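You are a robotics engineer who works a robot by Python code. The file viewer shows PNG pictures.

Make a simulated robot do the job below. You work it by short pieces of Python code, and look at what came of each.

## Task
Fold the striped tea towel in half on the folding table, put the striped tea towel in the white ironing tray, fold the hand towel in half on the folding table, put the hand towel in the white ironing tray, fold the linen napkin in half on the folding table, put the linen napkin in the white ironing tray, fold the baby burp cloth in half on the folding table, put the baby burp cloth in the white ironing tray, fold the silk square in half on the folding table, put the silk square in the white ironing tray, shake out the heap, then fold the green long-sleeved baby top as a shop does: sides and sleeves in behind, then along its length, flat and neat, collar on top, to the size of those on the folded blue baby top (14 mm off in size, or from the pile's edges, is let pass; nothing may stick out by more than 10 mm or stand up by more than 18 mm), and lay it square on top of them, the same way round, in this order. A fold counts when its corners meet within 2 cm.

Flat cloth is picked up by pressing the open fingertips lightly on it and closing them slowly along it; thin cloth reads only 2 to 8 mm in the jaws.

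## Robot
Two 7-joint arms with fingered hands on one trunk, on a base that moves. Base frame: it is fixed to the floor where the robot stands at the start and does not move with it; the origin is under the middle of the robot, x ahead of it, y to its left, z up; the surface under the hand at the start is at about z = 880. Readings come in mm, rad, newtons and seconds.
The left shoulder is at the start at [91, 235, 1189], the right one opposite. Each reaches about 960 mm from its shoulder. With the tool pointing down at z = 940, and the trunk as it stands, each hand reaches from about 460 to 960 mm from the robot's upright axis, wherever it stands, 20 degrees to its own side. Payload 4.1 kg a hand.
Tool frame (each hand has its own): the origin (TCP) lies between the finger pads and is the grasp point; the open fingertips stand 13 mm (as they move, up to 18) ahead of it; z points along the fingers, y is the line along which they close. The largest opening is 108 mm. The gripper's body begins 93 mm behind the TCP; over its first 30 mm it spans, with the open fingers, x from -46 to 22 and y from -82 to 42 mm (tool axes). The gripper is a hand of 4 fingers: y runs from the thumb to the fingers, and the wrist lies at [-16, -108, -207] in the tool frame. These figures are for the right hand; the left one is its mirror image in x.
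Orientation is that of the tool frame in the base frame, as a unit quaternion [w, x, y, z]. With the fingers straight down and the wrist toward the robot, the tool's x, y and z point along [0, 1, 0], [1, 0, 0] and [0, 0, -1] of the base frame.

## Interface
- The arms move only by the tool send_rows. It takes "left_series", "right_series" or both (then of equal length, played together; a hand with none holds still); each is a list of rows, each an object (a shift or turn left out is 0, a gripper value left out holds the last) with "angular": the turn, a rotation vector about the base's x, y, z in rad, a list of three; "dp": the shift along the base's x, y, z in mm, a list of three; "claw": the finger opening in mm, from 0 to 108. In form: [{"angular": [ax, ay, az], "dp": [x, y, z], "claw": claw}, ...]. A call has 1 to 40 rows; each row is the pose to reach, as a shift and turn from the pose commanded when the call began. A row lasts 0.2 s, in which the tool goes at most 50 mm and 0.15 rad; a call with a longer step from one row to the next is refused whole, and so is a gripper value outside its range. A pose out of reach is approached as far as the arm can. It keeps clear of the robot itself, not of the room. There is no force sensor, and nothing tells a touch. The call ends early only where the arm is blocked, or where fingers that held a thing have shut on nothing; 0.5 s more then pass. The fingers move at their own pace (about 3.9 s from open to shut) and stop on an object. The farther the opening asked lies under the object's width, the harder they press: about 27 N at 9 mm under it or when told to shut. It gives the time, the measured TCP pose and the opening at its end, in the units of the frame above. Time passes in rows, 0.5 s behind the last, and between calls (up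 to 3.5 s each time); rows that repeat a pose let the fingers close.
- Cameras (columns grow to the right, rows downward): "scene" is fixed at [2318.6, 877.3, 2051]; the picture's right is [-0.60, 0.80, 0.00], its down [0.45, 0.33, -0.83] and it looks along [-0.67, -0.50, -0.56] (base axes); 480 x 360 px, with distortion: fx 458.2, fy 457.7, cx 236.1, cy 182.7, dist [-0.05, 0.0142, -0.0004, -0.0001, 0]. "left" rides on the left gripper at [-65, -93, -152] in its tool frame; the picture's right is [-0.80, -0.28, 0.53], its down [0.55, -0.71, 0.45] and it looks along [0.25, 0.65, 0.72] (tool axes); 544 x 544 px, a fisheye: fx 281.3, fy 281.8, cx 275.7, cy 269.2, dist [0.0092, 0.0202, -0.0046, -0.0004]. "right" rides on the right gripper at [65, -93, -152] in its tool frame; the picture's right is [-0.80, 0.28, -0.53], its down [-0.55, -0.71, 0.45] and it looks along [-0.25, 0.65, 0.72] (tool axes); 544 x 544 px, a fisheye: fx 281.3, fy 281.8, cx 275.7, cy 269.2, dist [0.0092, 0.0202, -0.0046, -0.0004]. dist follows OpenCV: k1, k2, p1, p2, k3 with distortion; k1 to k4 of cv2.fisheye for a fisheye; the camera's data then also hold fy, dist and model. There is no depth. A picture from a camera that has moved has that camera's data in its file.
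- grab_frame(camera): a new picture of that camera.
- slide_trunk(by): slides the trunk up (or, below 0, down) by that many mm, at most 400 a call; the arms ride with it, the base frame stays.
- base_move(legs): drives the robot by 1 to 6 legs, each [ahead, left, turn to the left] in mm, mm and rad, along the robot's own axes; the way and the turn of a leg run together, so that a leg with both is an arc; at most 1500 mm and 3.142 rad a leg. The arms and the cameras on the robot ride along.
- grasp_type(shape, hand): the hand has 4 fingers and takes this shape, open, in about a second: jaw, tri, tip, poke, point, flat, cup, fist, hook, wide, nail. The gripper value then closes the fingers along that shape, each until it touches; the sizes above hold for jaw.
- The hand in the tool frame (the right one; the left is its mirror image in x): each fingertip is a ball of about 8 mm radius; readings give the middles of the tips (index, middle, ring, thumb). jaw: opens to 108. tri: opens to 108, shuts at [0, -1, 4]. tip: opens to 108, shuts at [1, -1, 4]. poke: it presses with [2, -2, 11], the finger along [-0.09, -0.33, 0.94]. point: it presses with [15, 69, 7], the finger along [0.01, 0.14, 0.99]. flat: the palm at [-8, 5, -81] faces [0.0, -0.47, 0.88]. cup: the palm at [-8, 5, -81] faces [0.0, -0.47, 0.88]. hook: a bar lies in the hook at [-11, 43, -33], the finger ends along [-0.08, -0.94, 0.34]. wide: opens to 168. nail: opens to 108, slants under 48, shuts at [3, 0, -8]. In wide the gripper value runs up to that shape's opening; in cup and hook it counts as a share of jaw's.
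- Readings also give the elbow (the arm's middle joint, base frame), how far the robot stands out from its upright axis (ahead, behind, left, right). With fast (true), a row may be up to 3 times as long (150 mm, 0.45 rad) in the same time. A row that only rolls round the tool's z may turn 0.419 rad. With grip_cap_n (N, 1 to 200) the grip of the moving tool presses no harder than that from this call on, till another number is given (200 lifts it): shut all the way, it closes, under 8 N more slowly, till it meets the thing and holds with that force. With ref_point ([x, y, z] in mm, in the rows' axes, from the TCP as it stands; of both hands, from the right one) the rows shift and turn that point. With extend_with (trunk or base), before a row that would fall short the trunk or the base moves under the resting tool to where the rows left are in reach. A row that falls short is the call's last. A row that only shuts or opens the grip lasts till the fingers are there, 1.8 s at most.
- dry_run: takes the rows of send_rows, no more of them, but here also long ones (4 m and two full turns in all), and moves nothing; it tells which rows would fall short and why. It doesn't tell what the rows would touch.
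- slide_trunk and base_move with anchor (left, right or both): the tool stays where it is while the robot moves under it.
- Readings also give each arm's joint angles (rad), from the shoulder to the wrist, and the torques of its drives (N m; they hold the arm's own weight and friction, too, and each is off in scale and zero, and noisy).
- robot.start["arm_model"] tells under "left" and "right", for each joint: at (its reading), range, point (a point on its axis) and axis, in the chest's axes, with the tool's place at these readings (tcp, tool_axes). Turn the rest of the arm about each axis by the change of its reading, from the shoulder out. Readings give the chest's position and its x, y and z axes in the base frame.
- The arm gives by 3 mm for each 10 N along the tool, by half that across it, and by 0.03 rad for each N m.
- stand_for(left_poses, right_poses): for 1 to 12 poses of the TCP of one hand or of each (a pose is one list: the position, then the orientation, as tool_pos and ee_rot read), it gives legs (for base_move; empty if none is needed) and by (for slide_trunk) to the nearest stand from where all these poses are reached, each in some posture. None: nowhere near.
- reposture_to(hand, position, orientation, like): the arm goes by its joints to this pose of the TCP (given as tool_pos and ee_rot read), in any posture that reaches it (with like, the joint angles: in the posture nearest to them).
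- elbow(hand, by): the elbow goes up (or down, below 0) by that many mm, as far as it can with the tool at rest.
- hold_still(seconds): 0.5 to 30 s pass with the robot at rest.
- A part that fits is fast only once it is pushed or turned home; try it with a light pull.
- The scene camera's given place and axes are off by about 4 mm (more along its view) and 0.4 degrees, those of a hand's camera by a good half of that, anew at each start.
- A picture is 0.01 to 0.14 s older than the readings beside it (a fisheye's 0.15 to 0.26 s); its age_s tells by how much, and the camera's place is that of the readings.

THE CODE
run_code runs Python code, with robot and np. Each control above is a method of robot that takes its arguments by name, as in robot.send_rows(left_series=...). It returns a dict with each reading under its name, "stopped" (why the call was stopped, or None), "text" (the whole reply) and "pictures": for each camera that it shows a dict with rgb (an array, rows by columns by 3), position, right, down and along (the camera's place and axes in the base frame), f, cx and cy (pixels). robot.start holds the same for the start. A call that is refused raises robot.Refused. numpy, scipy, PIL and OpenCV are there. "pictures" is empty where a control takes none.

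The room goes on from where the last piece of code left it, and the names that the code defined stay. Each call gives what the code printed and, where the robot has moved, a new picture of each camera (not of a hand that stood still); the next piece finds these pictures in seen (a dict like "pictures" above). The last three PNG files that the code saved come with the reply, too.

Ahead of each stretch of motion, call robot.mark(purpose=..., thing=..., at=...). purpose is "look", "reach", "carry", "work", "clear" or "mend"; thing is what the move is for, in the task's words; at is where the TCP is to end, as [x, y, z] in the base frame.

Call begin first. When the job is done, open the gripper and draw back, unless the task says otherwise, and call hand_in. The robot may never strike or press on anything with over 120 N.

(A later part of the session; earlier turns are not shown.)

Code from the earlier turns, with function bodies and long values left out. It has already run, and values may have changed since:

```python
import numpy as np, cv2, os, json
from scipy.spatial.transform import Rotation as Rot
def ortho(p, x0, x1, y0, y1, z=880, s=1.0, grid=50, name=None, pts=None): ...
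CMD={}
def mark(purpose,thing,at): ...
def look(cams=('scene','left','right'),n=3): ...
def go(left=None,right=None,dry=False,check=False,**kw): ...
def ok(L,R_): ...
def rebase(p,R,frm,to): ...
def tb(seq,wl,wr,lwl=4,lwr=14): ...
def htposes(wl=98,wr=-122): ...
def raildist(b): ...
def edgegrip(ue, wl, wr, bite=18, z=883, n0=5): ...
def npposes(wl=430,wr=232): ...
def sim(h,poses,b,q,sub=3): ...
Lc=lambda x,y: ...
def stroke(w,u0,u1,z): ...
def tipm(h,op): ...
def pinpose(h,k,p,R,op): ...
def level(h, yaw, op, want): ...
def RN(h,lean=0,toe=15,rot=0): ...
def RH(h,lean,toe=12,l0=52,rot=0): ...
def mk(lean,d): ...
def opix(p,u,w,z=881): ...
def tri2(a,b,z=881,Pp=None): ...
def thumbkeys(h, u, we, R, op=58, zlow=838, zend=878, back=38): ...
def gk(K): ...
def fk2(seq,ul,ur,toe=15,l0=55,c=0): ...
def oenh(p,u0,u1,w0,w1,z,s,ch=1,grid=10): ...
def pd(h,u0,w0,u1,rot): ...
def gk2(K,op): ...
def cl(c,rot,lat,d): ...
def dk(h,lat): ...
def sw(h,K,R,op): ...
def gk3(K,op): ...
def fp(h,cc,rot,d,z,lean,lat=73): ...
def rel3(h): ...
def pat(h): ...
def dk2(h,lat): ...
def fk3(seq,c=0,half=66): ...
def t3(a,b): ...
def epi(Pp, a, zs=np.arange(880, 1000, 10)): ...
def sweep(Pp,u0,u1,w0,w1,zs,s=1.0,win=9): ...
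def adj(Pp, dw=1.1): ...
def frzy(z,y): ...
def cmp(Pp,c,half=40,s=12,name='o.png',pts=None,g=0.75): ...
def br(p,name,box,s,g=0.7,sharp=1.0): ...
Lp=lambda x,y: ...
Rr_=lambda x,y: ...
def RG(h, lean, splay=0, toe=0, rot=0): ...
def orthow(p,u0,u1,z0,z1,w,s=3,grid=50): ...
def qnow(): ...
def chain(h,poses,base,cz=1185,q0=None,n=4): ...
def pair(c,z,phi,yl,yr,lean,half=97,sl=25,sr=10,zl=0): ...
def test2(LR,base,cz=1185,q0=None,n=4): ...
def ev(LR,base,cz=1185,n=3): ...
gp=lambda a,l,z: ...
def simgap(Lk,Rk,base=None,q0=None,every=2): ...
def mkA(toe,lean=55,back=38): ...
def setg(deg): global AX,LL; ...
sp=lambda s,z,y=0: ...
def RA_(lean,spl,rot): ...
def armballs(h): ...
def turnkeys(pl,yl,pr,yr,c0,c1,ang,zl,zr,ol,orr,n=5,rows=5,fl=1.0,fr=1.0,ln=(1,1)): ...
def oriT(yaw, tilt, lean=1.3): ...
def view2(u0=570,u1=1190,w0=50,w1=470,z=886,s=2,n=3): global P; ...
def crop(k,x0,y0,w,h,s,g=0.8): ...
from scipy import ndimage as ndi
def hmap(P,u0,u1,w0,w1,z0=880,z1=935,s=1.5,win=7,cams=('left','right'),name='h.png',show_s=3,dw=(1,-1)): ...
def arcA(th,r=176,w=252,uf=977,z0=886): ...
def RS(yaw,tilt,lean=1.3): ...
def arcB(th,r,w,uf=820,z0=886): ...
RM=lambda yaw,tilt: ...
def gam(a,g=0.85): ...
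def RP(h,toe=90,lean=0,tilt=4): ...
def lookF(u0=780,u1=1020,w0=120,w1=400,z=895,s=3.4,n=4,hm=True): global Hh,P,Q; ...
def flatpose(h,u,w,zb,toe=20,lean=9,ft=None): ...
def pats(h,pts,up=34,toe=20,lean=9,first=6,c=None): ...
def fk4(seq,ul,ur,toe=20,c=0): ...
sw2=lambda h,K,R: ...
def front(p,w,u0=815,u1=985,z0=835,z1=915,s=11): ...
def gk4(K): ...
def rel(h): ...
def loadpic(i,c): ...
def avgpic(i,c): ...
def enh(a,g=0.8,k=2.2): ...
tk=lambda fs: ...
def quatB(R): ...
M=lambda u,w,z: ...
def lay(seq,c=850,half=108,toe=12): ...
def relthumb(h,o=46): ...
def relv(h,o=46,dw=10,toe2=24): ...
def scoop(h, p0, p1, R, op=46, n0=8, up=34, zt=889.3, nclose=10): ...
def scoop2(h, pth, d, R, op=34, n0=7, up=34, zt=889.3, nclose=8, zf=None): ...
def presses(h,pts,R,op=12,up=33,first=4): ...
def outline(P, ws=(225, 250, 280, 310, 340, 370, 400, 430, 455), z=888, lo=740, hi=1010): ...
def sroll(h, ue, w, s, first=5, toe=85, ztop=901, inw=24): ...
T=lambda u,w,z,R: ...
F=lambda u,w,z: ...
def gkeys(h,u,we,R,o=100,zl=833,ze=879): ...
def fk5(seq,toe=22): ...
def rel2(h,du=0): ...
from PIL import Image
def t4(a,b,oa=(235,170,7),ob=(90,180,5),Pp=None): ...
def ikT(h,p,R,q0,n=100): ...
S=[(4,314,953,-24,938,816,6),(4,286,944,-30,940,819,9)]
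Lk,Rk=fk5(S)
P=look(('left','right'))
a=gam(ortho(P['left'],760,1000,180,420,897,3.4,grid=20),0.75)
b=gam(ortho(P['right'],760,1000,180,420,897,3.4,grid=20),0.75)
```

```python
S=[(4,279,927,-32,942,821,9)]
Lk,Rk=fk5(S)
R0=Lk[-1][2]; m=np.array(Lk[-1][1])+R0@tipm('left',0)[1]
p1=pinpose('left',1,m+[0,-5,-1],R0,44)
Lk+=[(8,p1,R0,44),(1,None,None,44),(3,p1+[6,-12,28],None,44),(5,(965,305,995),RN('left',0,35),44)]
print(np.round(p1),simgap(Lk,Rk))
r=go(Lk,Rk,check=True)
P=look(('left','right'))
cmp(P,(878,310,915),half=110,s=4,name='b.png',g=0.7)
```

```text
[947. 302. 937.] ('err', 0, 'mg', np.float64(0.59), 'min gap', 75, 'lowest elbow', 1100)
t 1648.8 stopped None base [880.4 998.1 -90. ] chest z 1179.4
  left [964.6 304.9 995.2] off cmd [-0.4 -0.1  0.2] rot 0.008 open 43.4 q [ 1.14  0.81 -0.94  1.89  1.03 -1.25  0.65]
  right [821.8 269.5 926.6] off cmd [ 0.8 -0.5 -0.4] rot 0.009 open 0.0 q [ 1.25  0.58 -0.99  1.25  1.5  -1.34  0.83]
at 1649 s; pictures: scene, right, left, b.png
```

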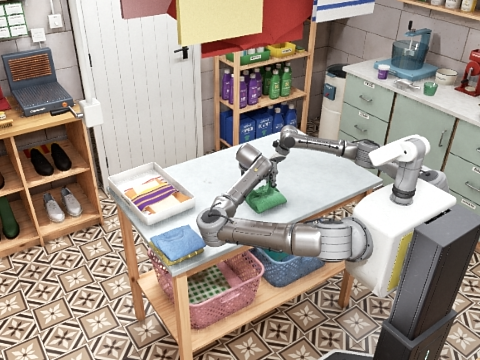

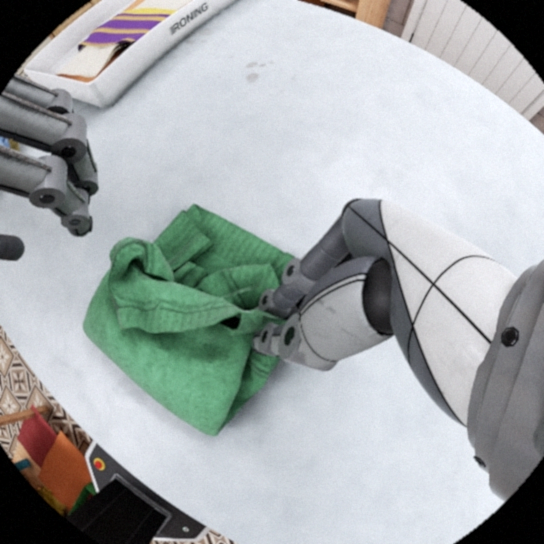

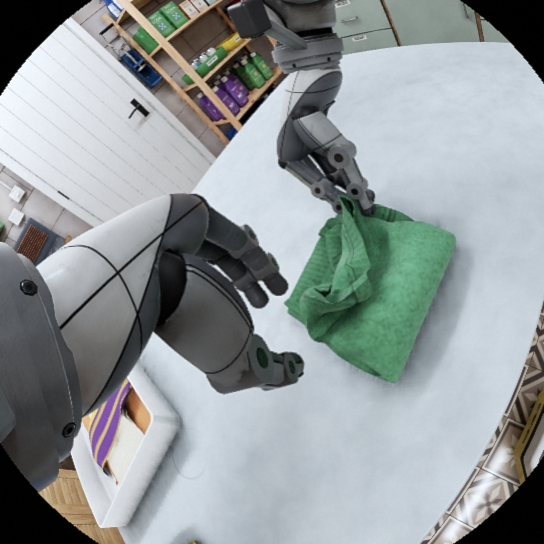

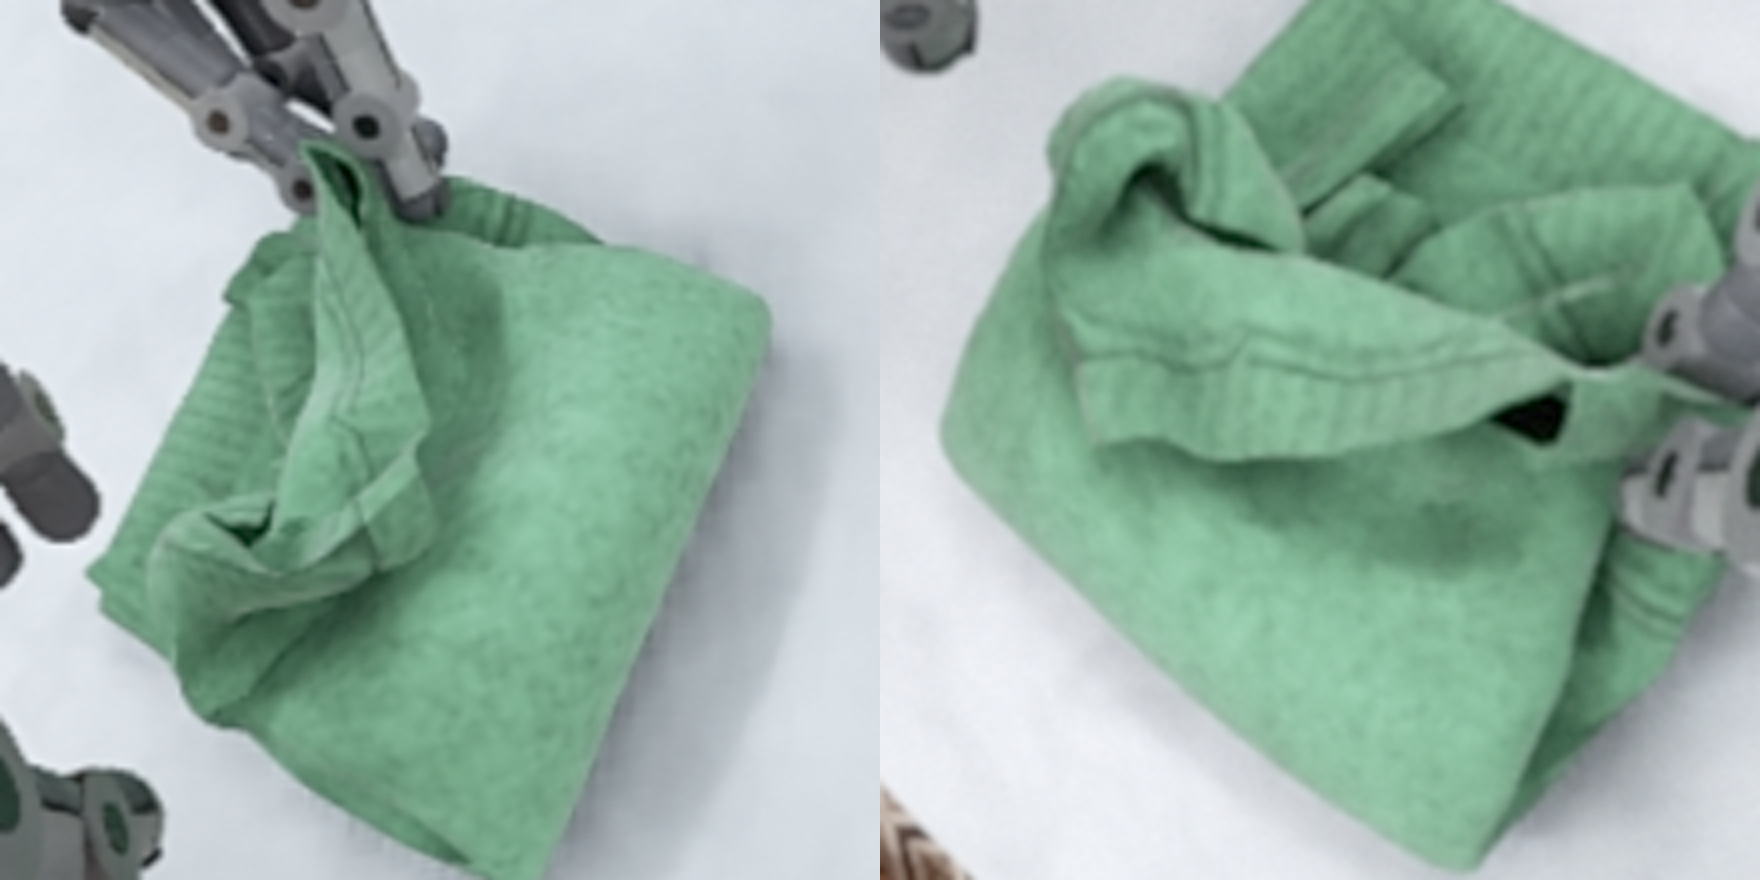

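```python
for n,a,b in (('neckB inner',(412,452),(1095,445)),('neckB outer',(360,508),(1080,365)),('B tip',(168,535),(1170,100)),('collar mid seam',(335,425),(1243,348)),('collar mid edge',(428,415),(1225,460)),('B corner',(215,722),(1050,150)),('A point',(303,143),(1700,395))): print(n,t3(a,b))
a=gam(ortho(P['left'],760,1000,180,420,905,3.4,grid=20),0.75); b=gam(ortho(P['right'],760,1000,180,420,905,3.4,grid=20),0.75)
Image.fromarray(np.hstack([a,b])).save('a.png')
```

```text
neckB inner (array([897.1, 324.5, 957.6]), 0.3)
neckB outer (array([909.8, 317.4, 952.9]), 0.5)
B tip (array([928.6, 273.5, 944.8]), 0.4)
collar mid seam (array([891.1, 298.7, 943.9]), 1.3)
collar mid edge (array([882.8, 316.6, 942.6]), 0.3)
B corner (array([959.3, 296.6, 925.6]), 0.9)
A point (array([825.6, 262.2, 954.9]), 2.8)
at 1649 s; pictures: a.png
```

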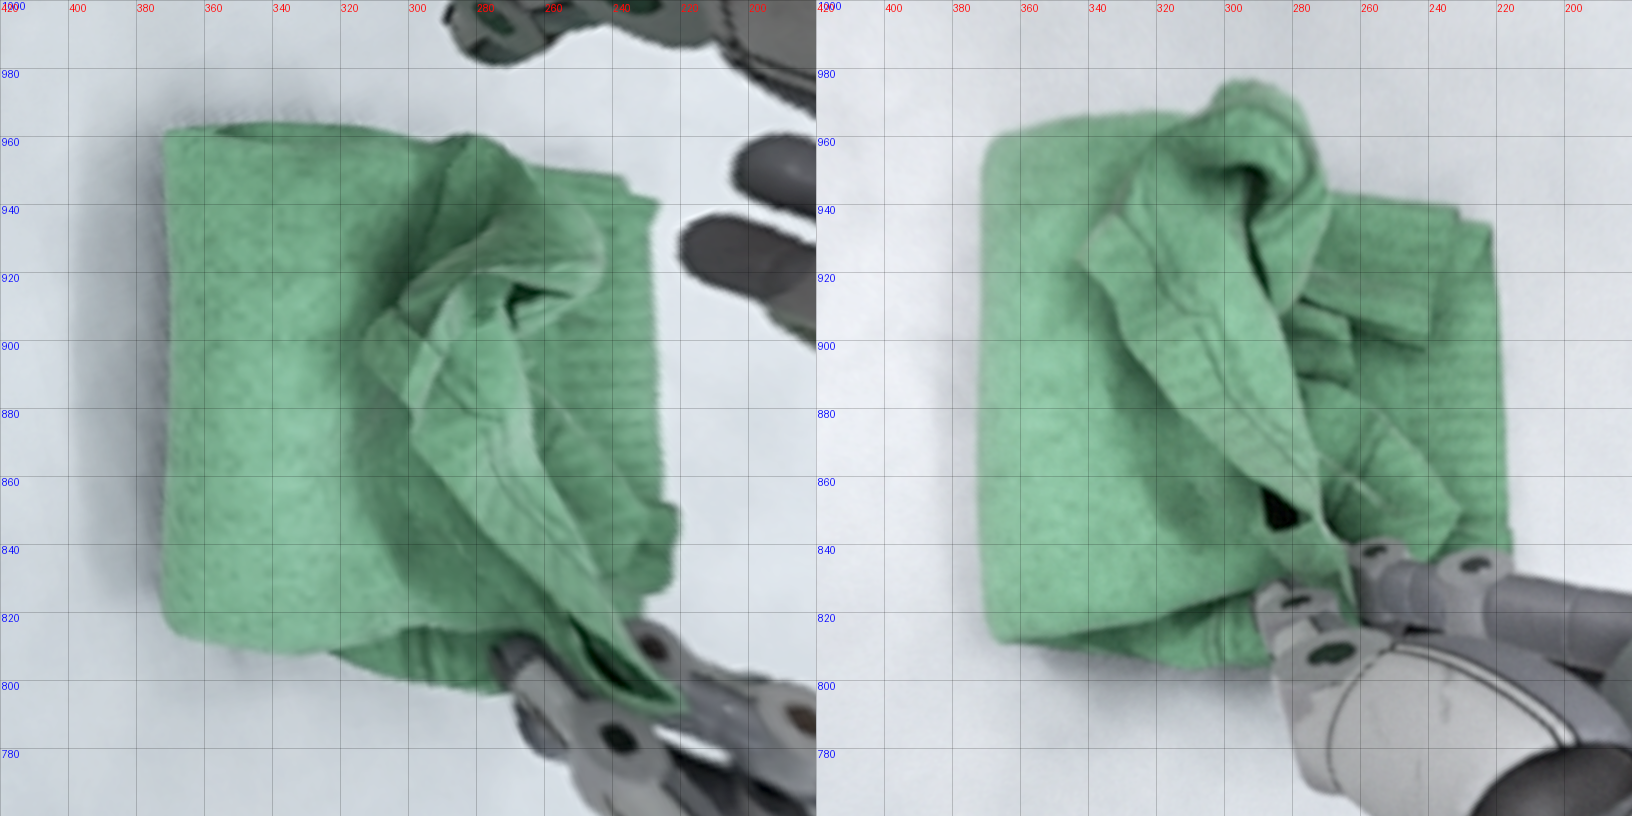

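```python
def RT(h,lean,toe,tilt):
    # as RN, then leant outward (away from the other hand) about w
    s=1 if h=='left' else -1
    return Rot.from_rotvec([0,np.radians(s*tilt),0]).as_matrix()@RN(h,lean,toe)
for toe,tilt in ((25,0),(25,15),(35,15),(25,25)):
    Ra,Rb_,Rc=RT('left',22,toe,tilt),RT('left',0,toe,tilt),RT('left',-25,toe,tilt)
    Lk=[(5,(915,335,975),Ra,44),(3,(907,321,952),None,44),(9,(906,319,950),None,0),(2,None,None,0),(4,(910,290,957),Rb_,0),(5,(916,252,925),Rc,0)]
    print(toe,tilt,simgap(Lk[:4],None),simgap(Lk,None),np.round(Ra[:,2],2))
```

```text
25 0 ('err', 0, 'mg', np.float64(0.43), 'min gap', 67, 'lowest elbow', 1012) ('err', 0, 'mg', np.float64(0.43), 'min gap', 0, 'lowest elbow', 1012) [-0.16 -0.34 -0.93]
25 15 ('err', 0, 'mg', np.float64(0.44), 'min gap', 73, 'lowest elbow', 965) ('err', 0, 'mg', np.float64(0.44), 'min gap', 43, 'lowest elbow', 965) [-0.39 -0.34 -0.85]
35 15 ('err', 0, 'mg', np.float64(0.46), 'min gap', 71, 'lowest elbow', 970) ('err', 0, 'mg', np.float64(0.46), 'min gap', 48, 'lowest elbow', 970) [-0.45 -0.31 -0.84]
25 25 ('err', 0, 'mg', np.float64(0.46), 'min gap', 77, 'lowest elbow', 934) ('err', 0, 'mg', np.float64(0.46), 'min gap', 54, 'lowest elbow', 934) [-0.54 -0.34 -0.77]
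at 1649 s; pictures: none, as the robot has not moved
```

```python
R0=CMD['right'][1]; m=CMD['right'][0]+R0@tipm('right',0)[1]
p1=pinpose('right',1,m+[-3,-7,0],R0,44)
Rk=[(8,p1,R0,44),(1,None,None,44),(3,p1+[-16,-6,26],None,44),(5,(755,270,995),RN('right',0,50),30)]
print(np.round(p1),simgap(None,Rk))
mark('clear','green long-sleeved baby top',(755,270,995))
r=go(None,Rk,check=True)
P=look(('left','right'))
cmp(P,(878,300,925),half=90,s=4.9,name='b.png',g=0.7)
```

```text
[813. 282. 938.] ('err', 0, 'mg', np.float64(0.64), 'min gap', 94, 'lowest elbow', 1119)
t 1654.7 stopped None base [880.4 998.1 -90. ] chest z 1178.3
  left [964.9 305.1 995.4] off cmd [-0.1  0.1  0.4] rot 0.008 open 43.4 q [ 1.14  0.81 -0.94  1.89  1.04 -1.25  0.65]
  right [754.9 269.7 994.8] off cmd [-0.1 -0.3 -0.2] rot 0.009 open 31.8 q [ 1.19  0.85 -0.94  1.69  1.34 -1.12  0.15]
at 1655 s; pictures: scene, right, b.png
```

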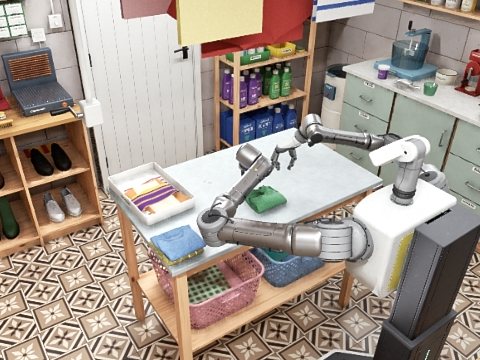

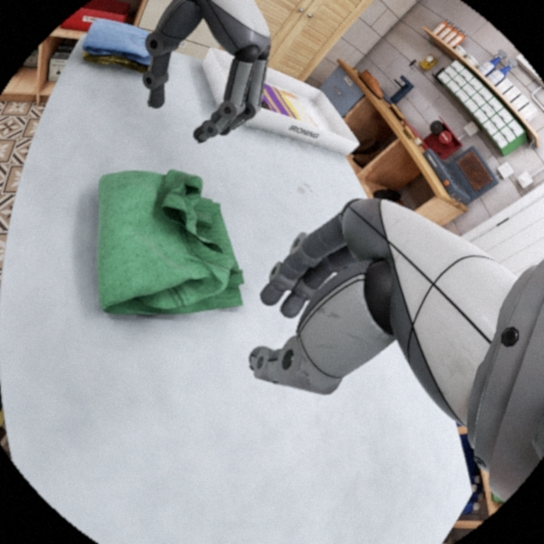

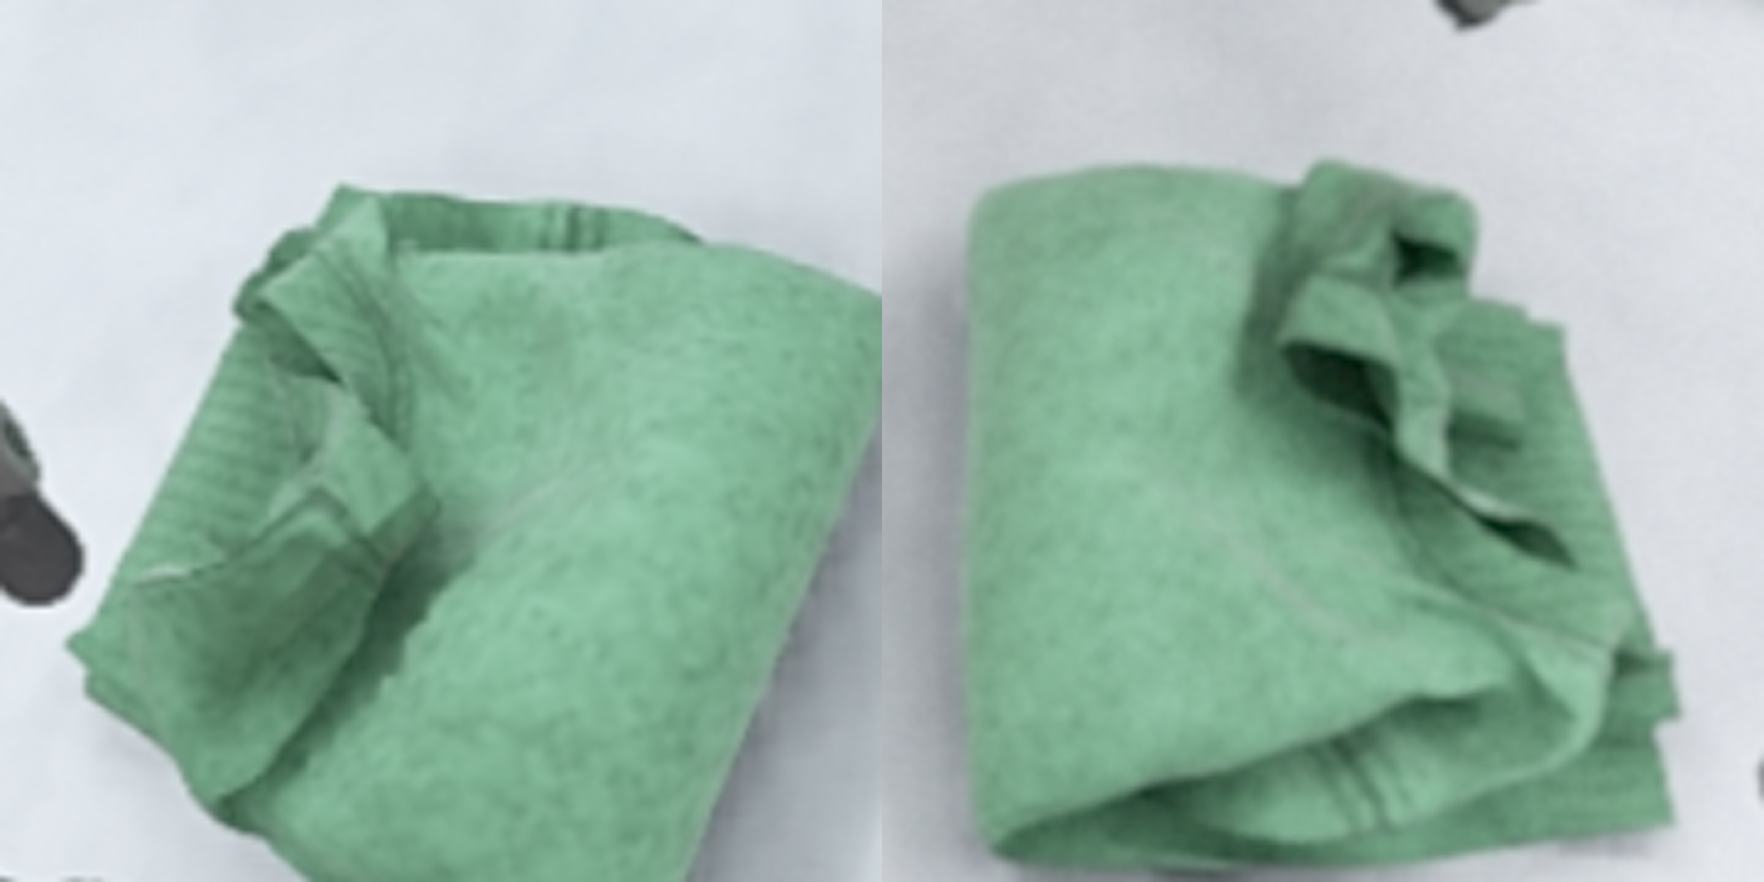

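```python
for n,a,b in (('front band top',(435,505),(1283,348)),('neckB inner',(368,530),(1335,348)),('neckB inner2',(415,487),(1335,348)),('back',(325,490),(1398,355)),('outer',(362,545),(1335,280)),('B tip',(135,580),(1465,205)),('B corner',(215,805),(1325,163)),('A inner',(258,293),(1577,568)),('A outer',(322,250),(1615,650))): print(n,t3(a,b))
```

```text
front band top (array([893.4, 309.9, 935.7]), 0.9)
neckB inner (array([899.9, 296.2, 928.8]), 1.1)
neckB inner2 (array([891.9, 302.3, 937.1]), 1.8)
back (array([896.2, 284.7, 931.9]), 0.2)
outer (array([906.5, 301. , 941. ]), 1.0)
B tip (array([928.8, 268.1, 945.9]), 1.7)
B corner (array([957.7, 292. , 924.5]), 0.5)
A inner (array([854.3, 243.6, 920.7]), 4.4)
A outer (array([835.8, 241.6, 913.8]), 1.1)
at 1655 s; pictures: none, as the robot has not moved
```

```python
RL=RN('left',-5,42)
Lk=[(5,(903,298,968),RL,42),(3,(901,297,935.5),None,42),(9,(901,296,935),None,0),(3,None,None,0)]
print(np.round(np.array(Lk[1][1])+tipm('left',42)@RL.T,1).tolist(),simgap(Lk,None))
mark('work','green long-sleeved baby top',(914,250,918))
r=go(Lk,None,check=True,grip_cap_n=12)
P=look(('left','right'))
cmp(P,(890,290,925),half=80,s=5.5,name='b.png',g=0.7)
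```

```text
[[875.5, 282.1, 929.0], [889.3, 269.1, 929.0], [902.5, 256.8, 933.0], [922.2, 317.4, 935.4]] ('err', 0, 'mg', np.float64(0.68), 'min gap', 67, 'lowest elbow', 1103)
t 1659.8 stopped None base [880.4 998.1 -90. ] chest z 1178.3
  left [900.6 295.8 935.4] off cmd [-0.4 -0.2  0.4] rot 0.010 open 6.3 q [ 1.17  0.63 -1.03  1.7   1.05 -1.22  0.52]
  right [754.6 269.7 995.1] off cmd [-0.4 -0.3  0.1] rot 0.009 open 29.9 q [ 1.19  0.85 -0.94  1.69  1.34 -1.13  0.15]
at 1660 s; pictures: scene, left, b.png
```

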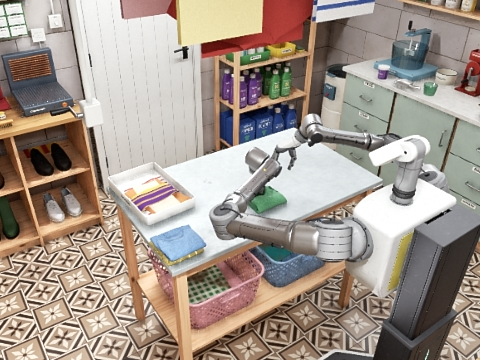

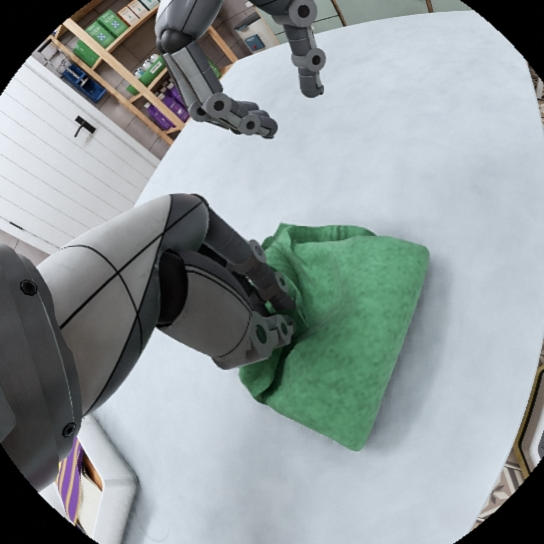

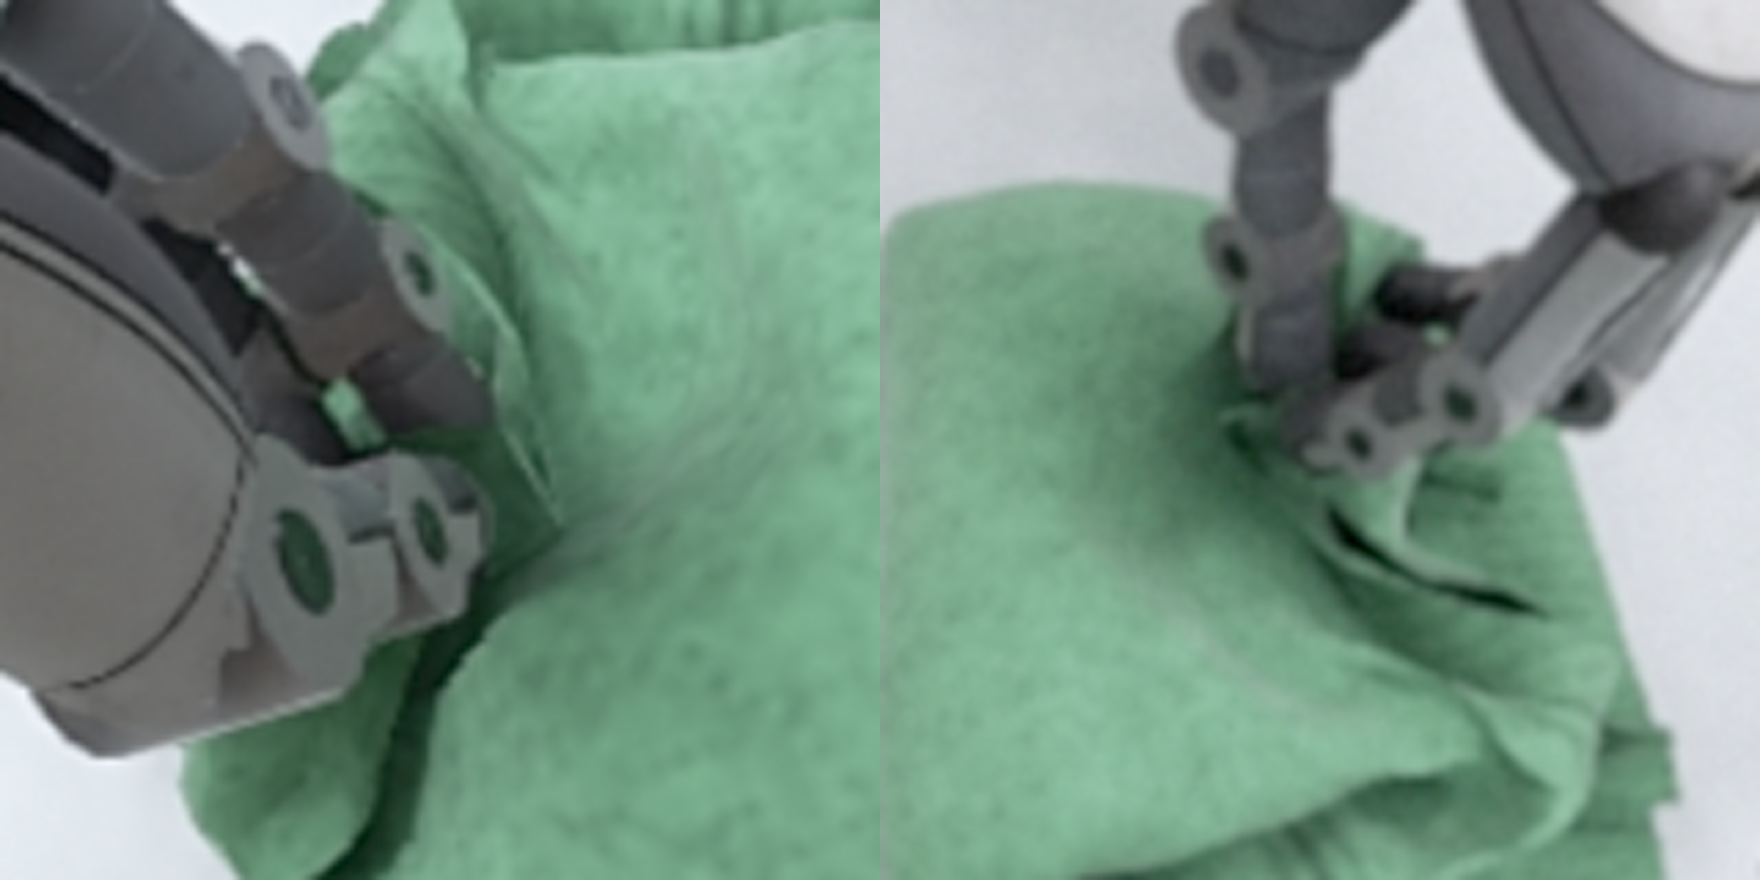

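```python
Lk=[(4,(905,273,946),RN('left',-12,36),0),(5,(912,245,924),RN('left',-26,28),0)]
print(simgap(Lk,None))
r=go(Lk,None,check=True)
P=look(('left','right'))
cmp(P,(885,290,915),half=100,s=4.4,name='b.png',g=0.7)
a=gam(ortho(P['left'],760,1000,180,420,905,3.4,grid=20),0.75); b=gam(ortho(P['right'],760,1000,180,420,905,3.4,grid=20),0.75)
Image.fromarray(np.hstack([a,b])).save('a.png')
```

```text
('err', 0, 'mg', np.float64(0.58), 'min gap', 51, 'lowest elbow', 1103)
t 1662.4 stopped None base [880.4 998.1 -90. ] chest z 1178.3
  left [911.4 244.8 924.2] off cmd [-0.6 -0.2  0.2] rot 0.008 open 6.2 q [ 1.38  0.38 -1.09  1.08  1.26 -1.46  0.44]
  right [754.5 269.8 995.2] off cmd [-0.5 -0.2  0.2] rot 0.006 open 29.9 q [ 1.19  0.86 -0.94  1.69  1.34 -1.13  0.16]
at 1663 s; pictures: scene, left, b.png, a.png
```

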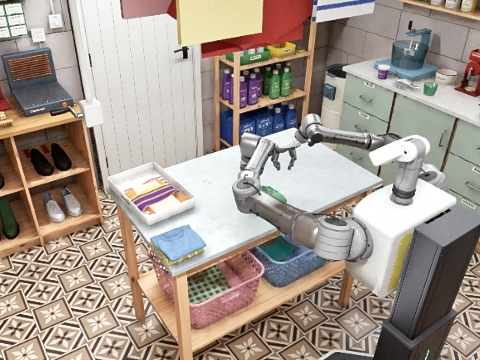

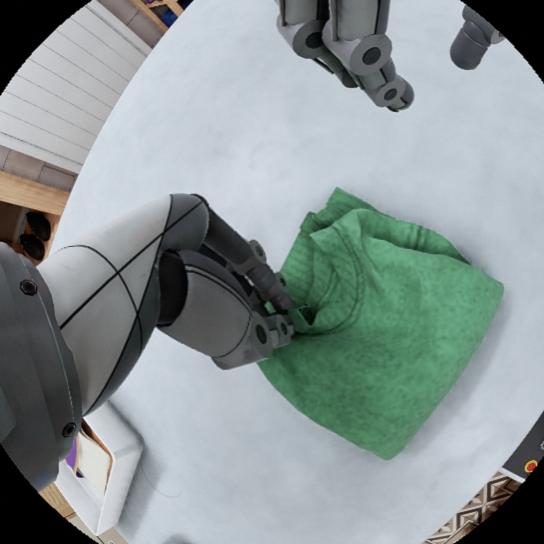

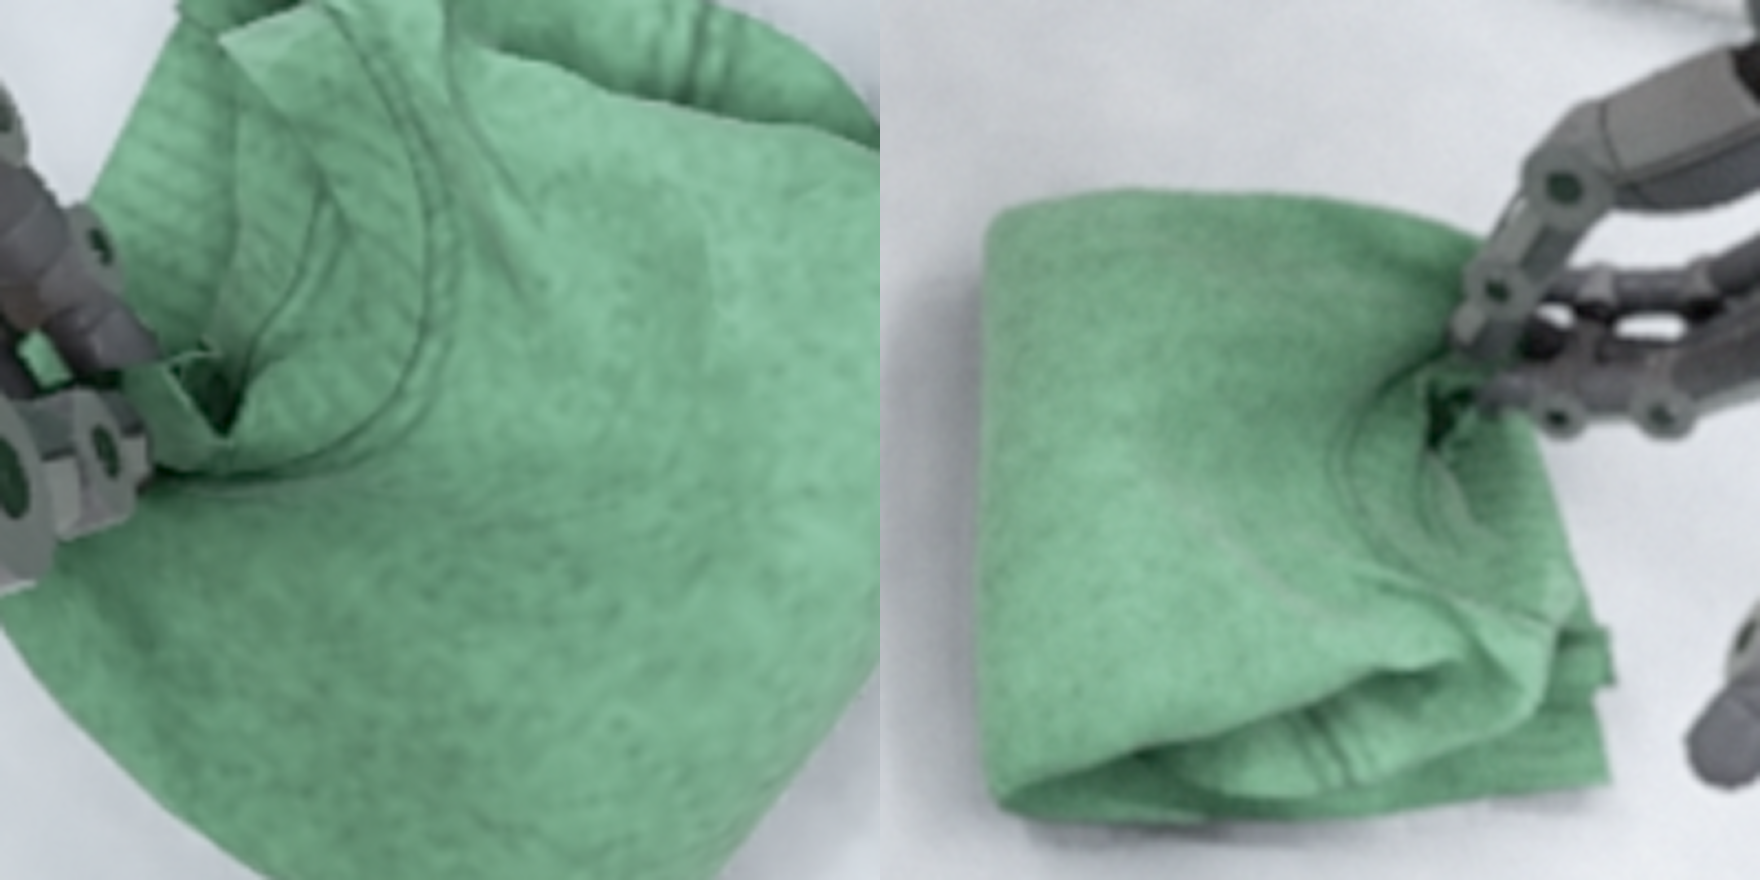

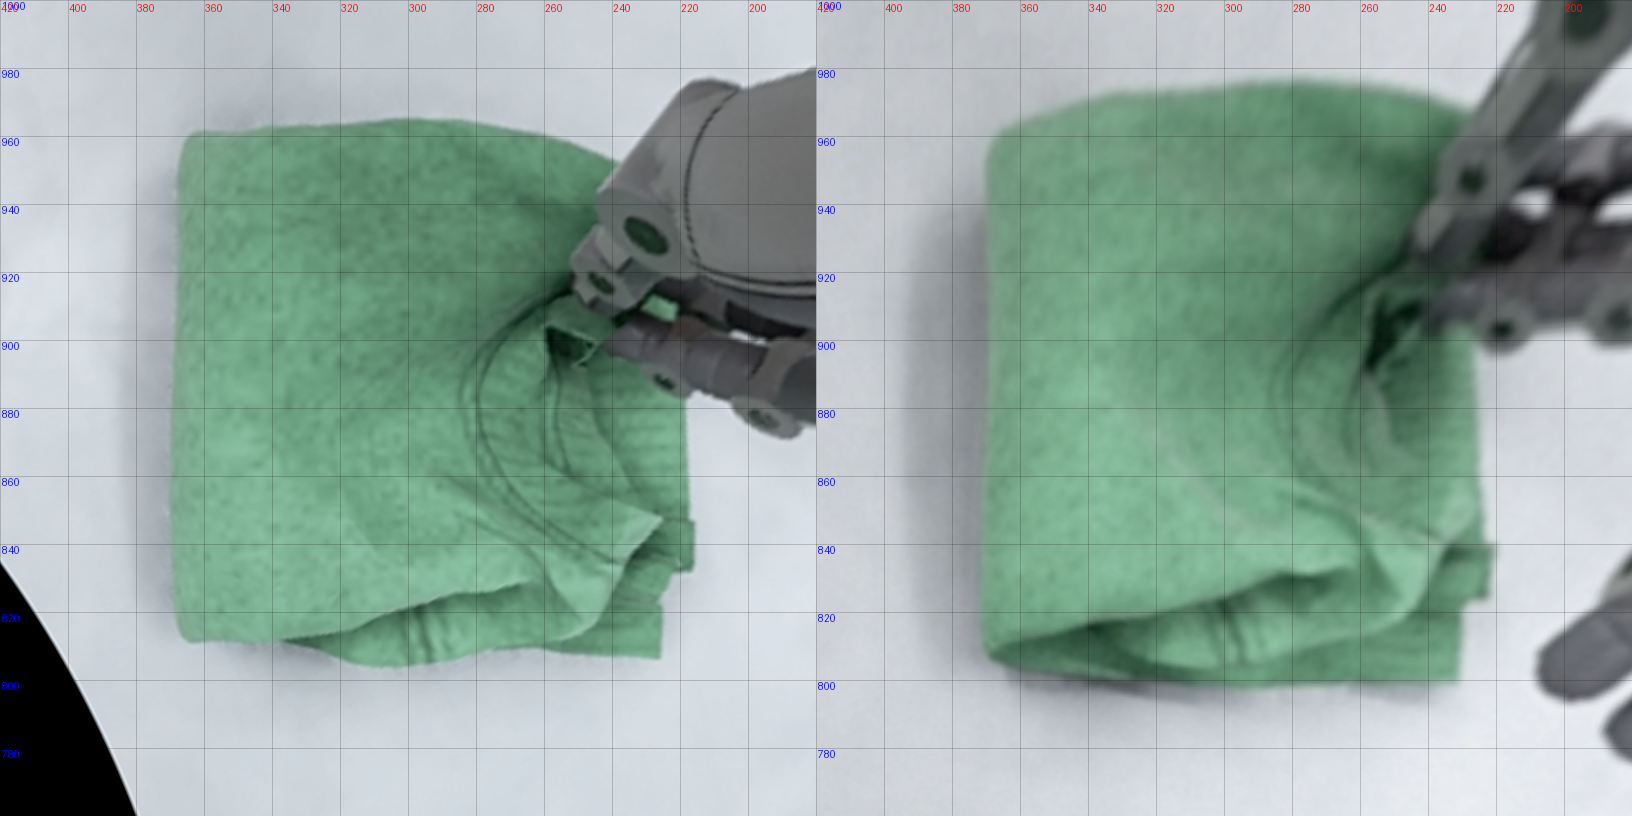

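```python
R0=RN('left',-26,28); p0=np.array((908,240,920.))
m=p0+R0@tipm('left',6)[1]
p1=pinpose('left',1,m+[-6,-14,0],R0,42)
Rp=RN('left',8,28)
th=p1+R0@tipm('left',42)[3]; print(np.round(p1),np.round(th))
Lk=[(2,p0,R0,0),(8,p1,R0,42),(1,None,None,42),(4,pinpose('left',3,(912,252,932),RN('left',-8,28),42),RN('left',-8,28),42),(4,pinpose('left',3,(909,240,908),Rp,42),Rp,42),(2,pinpose('left',3,(909,238,901),Rp,42),None,42),(1,None,None,42),(3,pinpose('left',3,(910,238,945),Rp,42),None,36),(5,(1005,262,1000),RN('left',3,56),24)]
print(simgap(Lk,None))
r=go(Lk,None,check=True)
P=look(); PF2=P
cmp(P,(885,290,910),half=100,s=4.4,name='b.png',g=0.7)
a=gam(ortho(P['left'],760,1000,180,420,905,3.4,grid=20),0.75); b=gam(ortho(P['right'],760,1000,180,420,905,3.4,grid=20),0.75)
Image.fromarray(np.hstack([a,b])).save('a.png')
Hh,Qq=hmap(P,770,1000,190,390,z0=880,z1=950,show_s=4)
```

```text
[910. 240. 928.] [924. 263. 938.]
('err', 0, 'mg', np.float64(0.57), 'min gap', 44, 'lowest elbow', 1074)
t 1669.9 stopped None base [880.4 998.1 -90. ] chest z 1179.2
  left [1005.6  261.6  999.7] off cmd [ 0.6 -0.4 -0.3] rot 0.008 open 28.8 q [ 1.2   0.88 -0.95  1.65  1.46 -1.04 -0.02]
  right [755.1 269.5 995. ] off cmd [ 0.1 -0.5  0. ] rot 0.009 open 29.9 q [ 1.19  0.85 -0.94  1.68  1.34 -1.12  0.15]
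at 1670 s; pictures: scene, left, b.png, a.png, h.png
```

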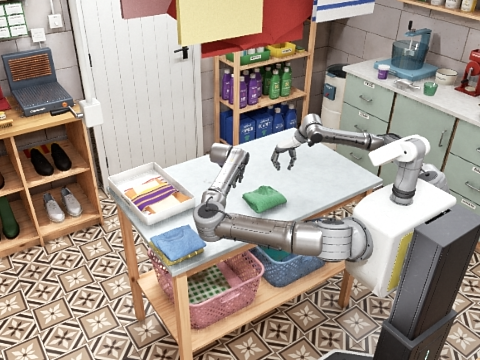

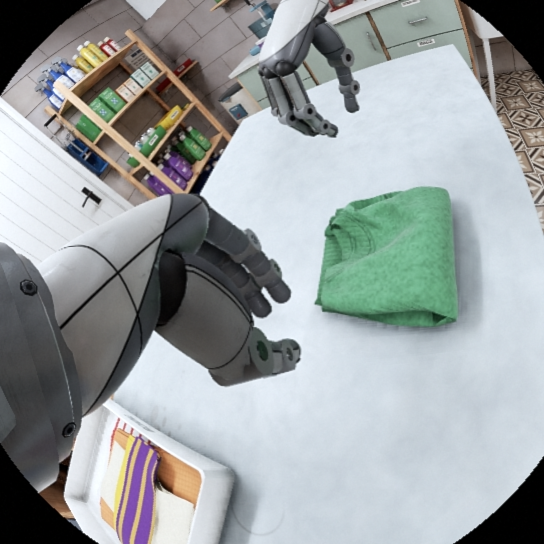

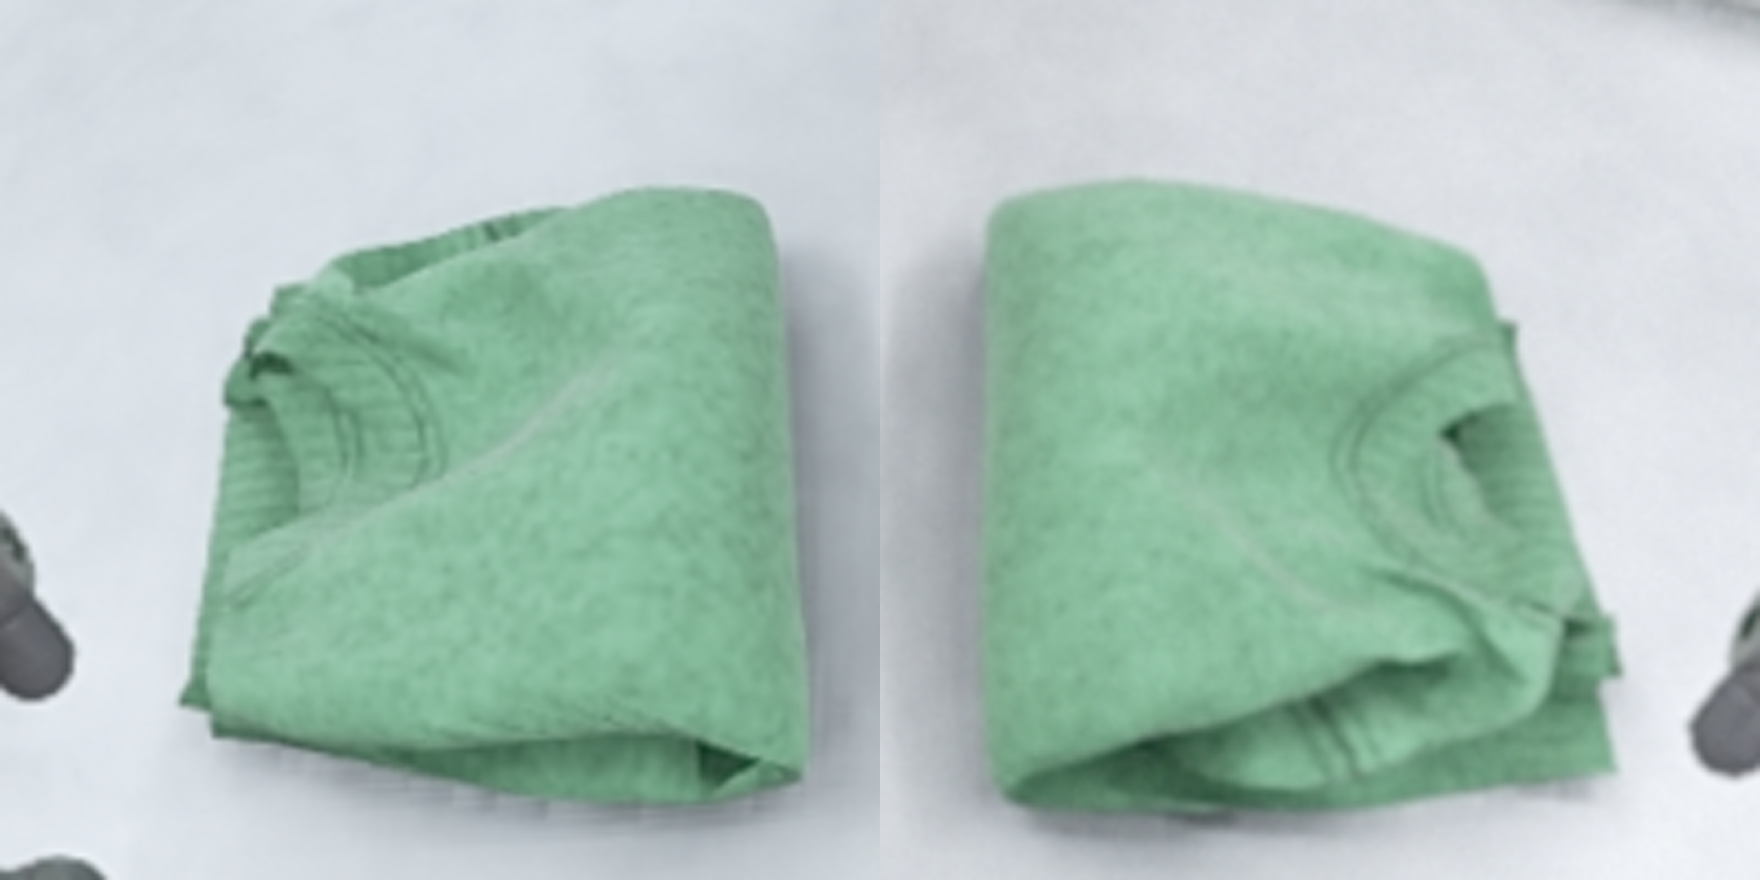

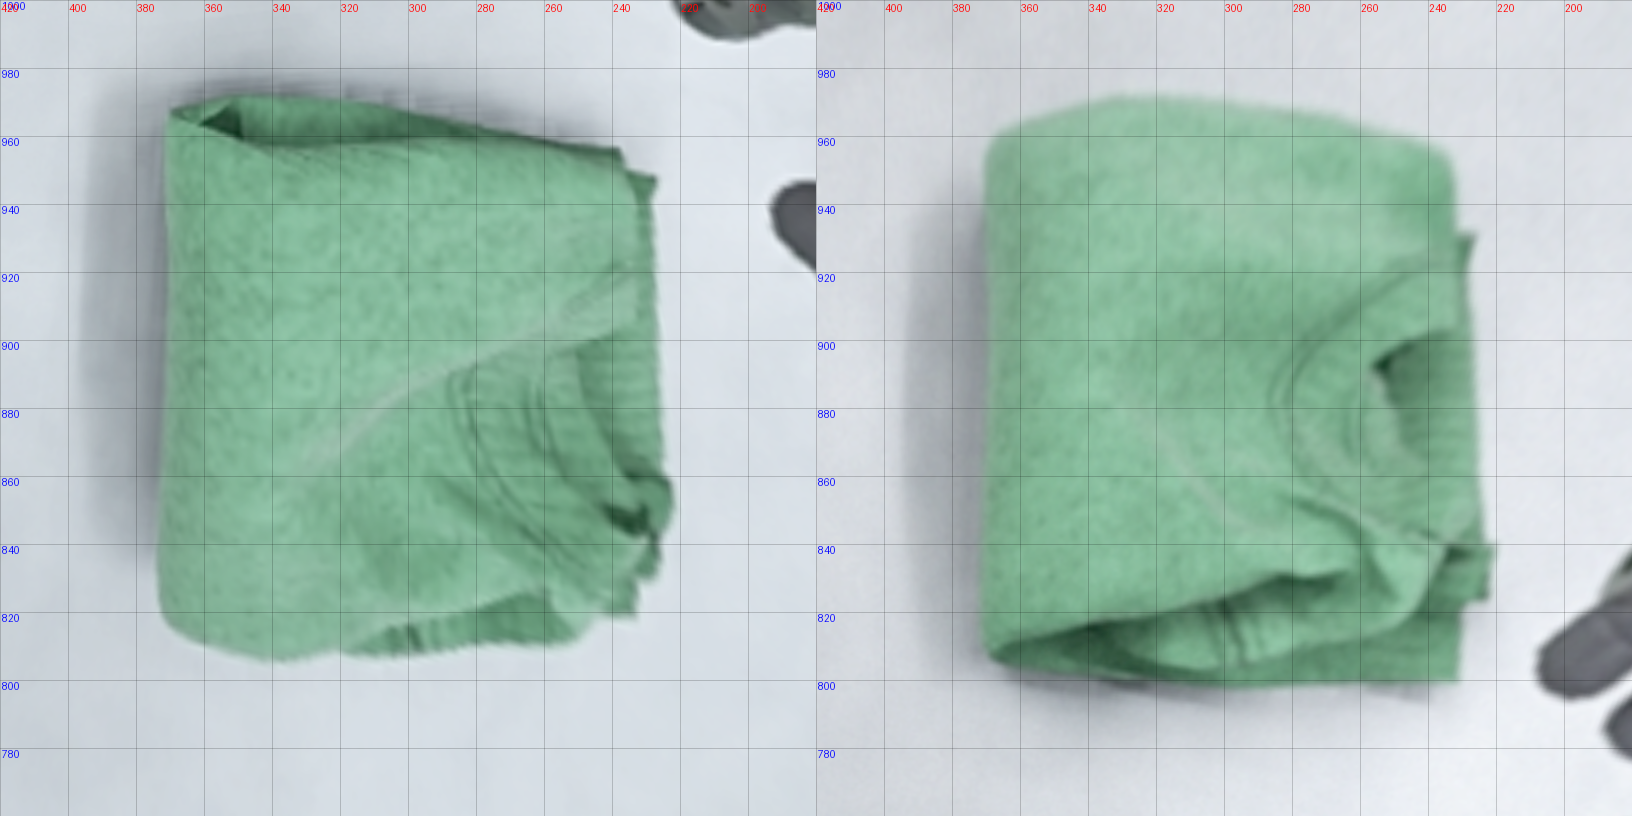

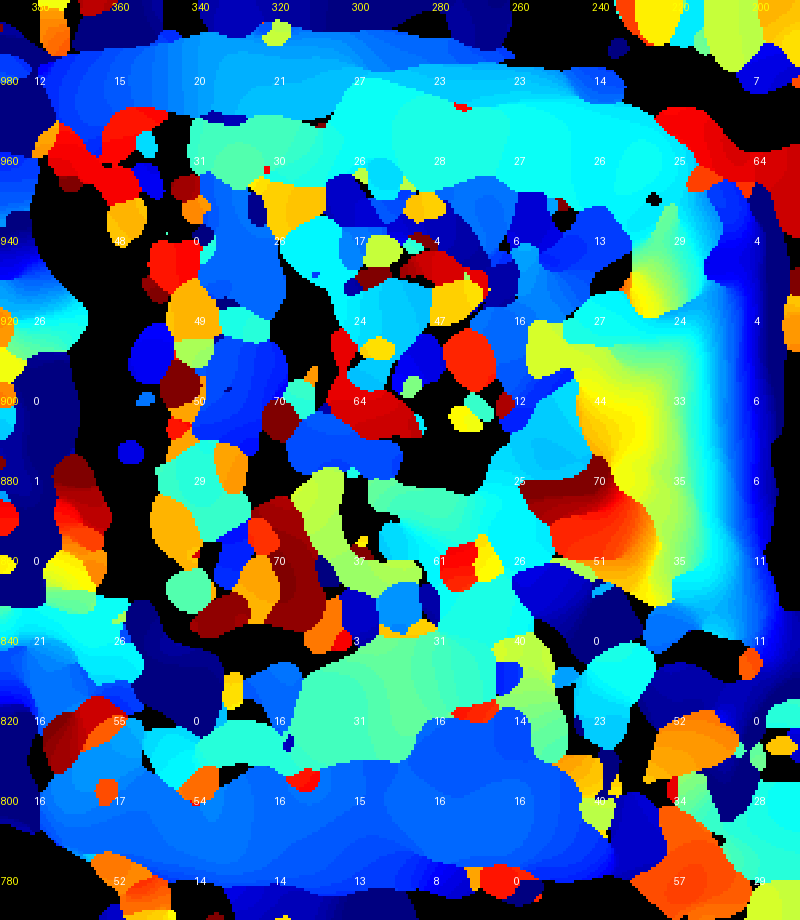

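```python
def hscore(Pp,box,z0,z1,d,s=1.5,win=9,sg=(0.8,4)):
    zs=np.arange(z0,z1+.1,1.0); C=[]
    for z in zs:
        f=[]
        for k,dd in zip(('left','right'),(d/2,-d/2)):
            im=ortho(Pp[k],box[0],box[1],box[2]-dd,box[3]-dd,z,s,grid=0).astype(np.float32); g=np.log(im.mean(2)+8)
            f.append(ndi.gaussian_filter(g,sg[0]*s)-ndi.gaussian_filter(g,sg[1]*s))
        a,b=f; Gf=lambda x: ndi.gaussian_filter(x,win*s/1.5)
        C.append(Gf(a*b)/np.sqrt(Gf(a*a)*Gf(b*b)+1e-9))
    return zs,np.array(C)
for d in (-3,-2,-1,0,1,2,3,4):
    zs,C=hscore(P,(835,945,290,355),905,945,d); print(d,round(float(C.max(0).mean()),3),np.percentile(zs[C.argmax(0)],[10,50,90]))
o=outline(P,ws=(225,240,260,280,300,320,340,355),z=892)
```

```text
-3 0.394 [915. 930. 940.]
-2 0.452 [917. 929. 934.]
-1 0.478 [917. 928. 934.]
0 0.445 [915. 929. 940.]
1 0.386 [911. 929. 941.]
2 0.355 [908. 929. 941.]
3 0.345 [906. 929. 941.]
4 0.337 [907. 929. 942.]
w    [225 240 260 280 300 320 340 355]
-u   [804. 803. 802. 802. 802. 804. 806. 807.]
+u   [944. 952. 955. 960. 964. 966. 968. 967.]
wide [140. 149. 152. 158. 162. 162. 162. 160.]
at 1670 s; pictures: none, as the robot has not moved
```

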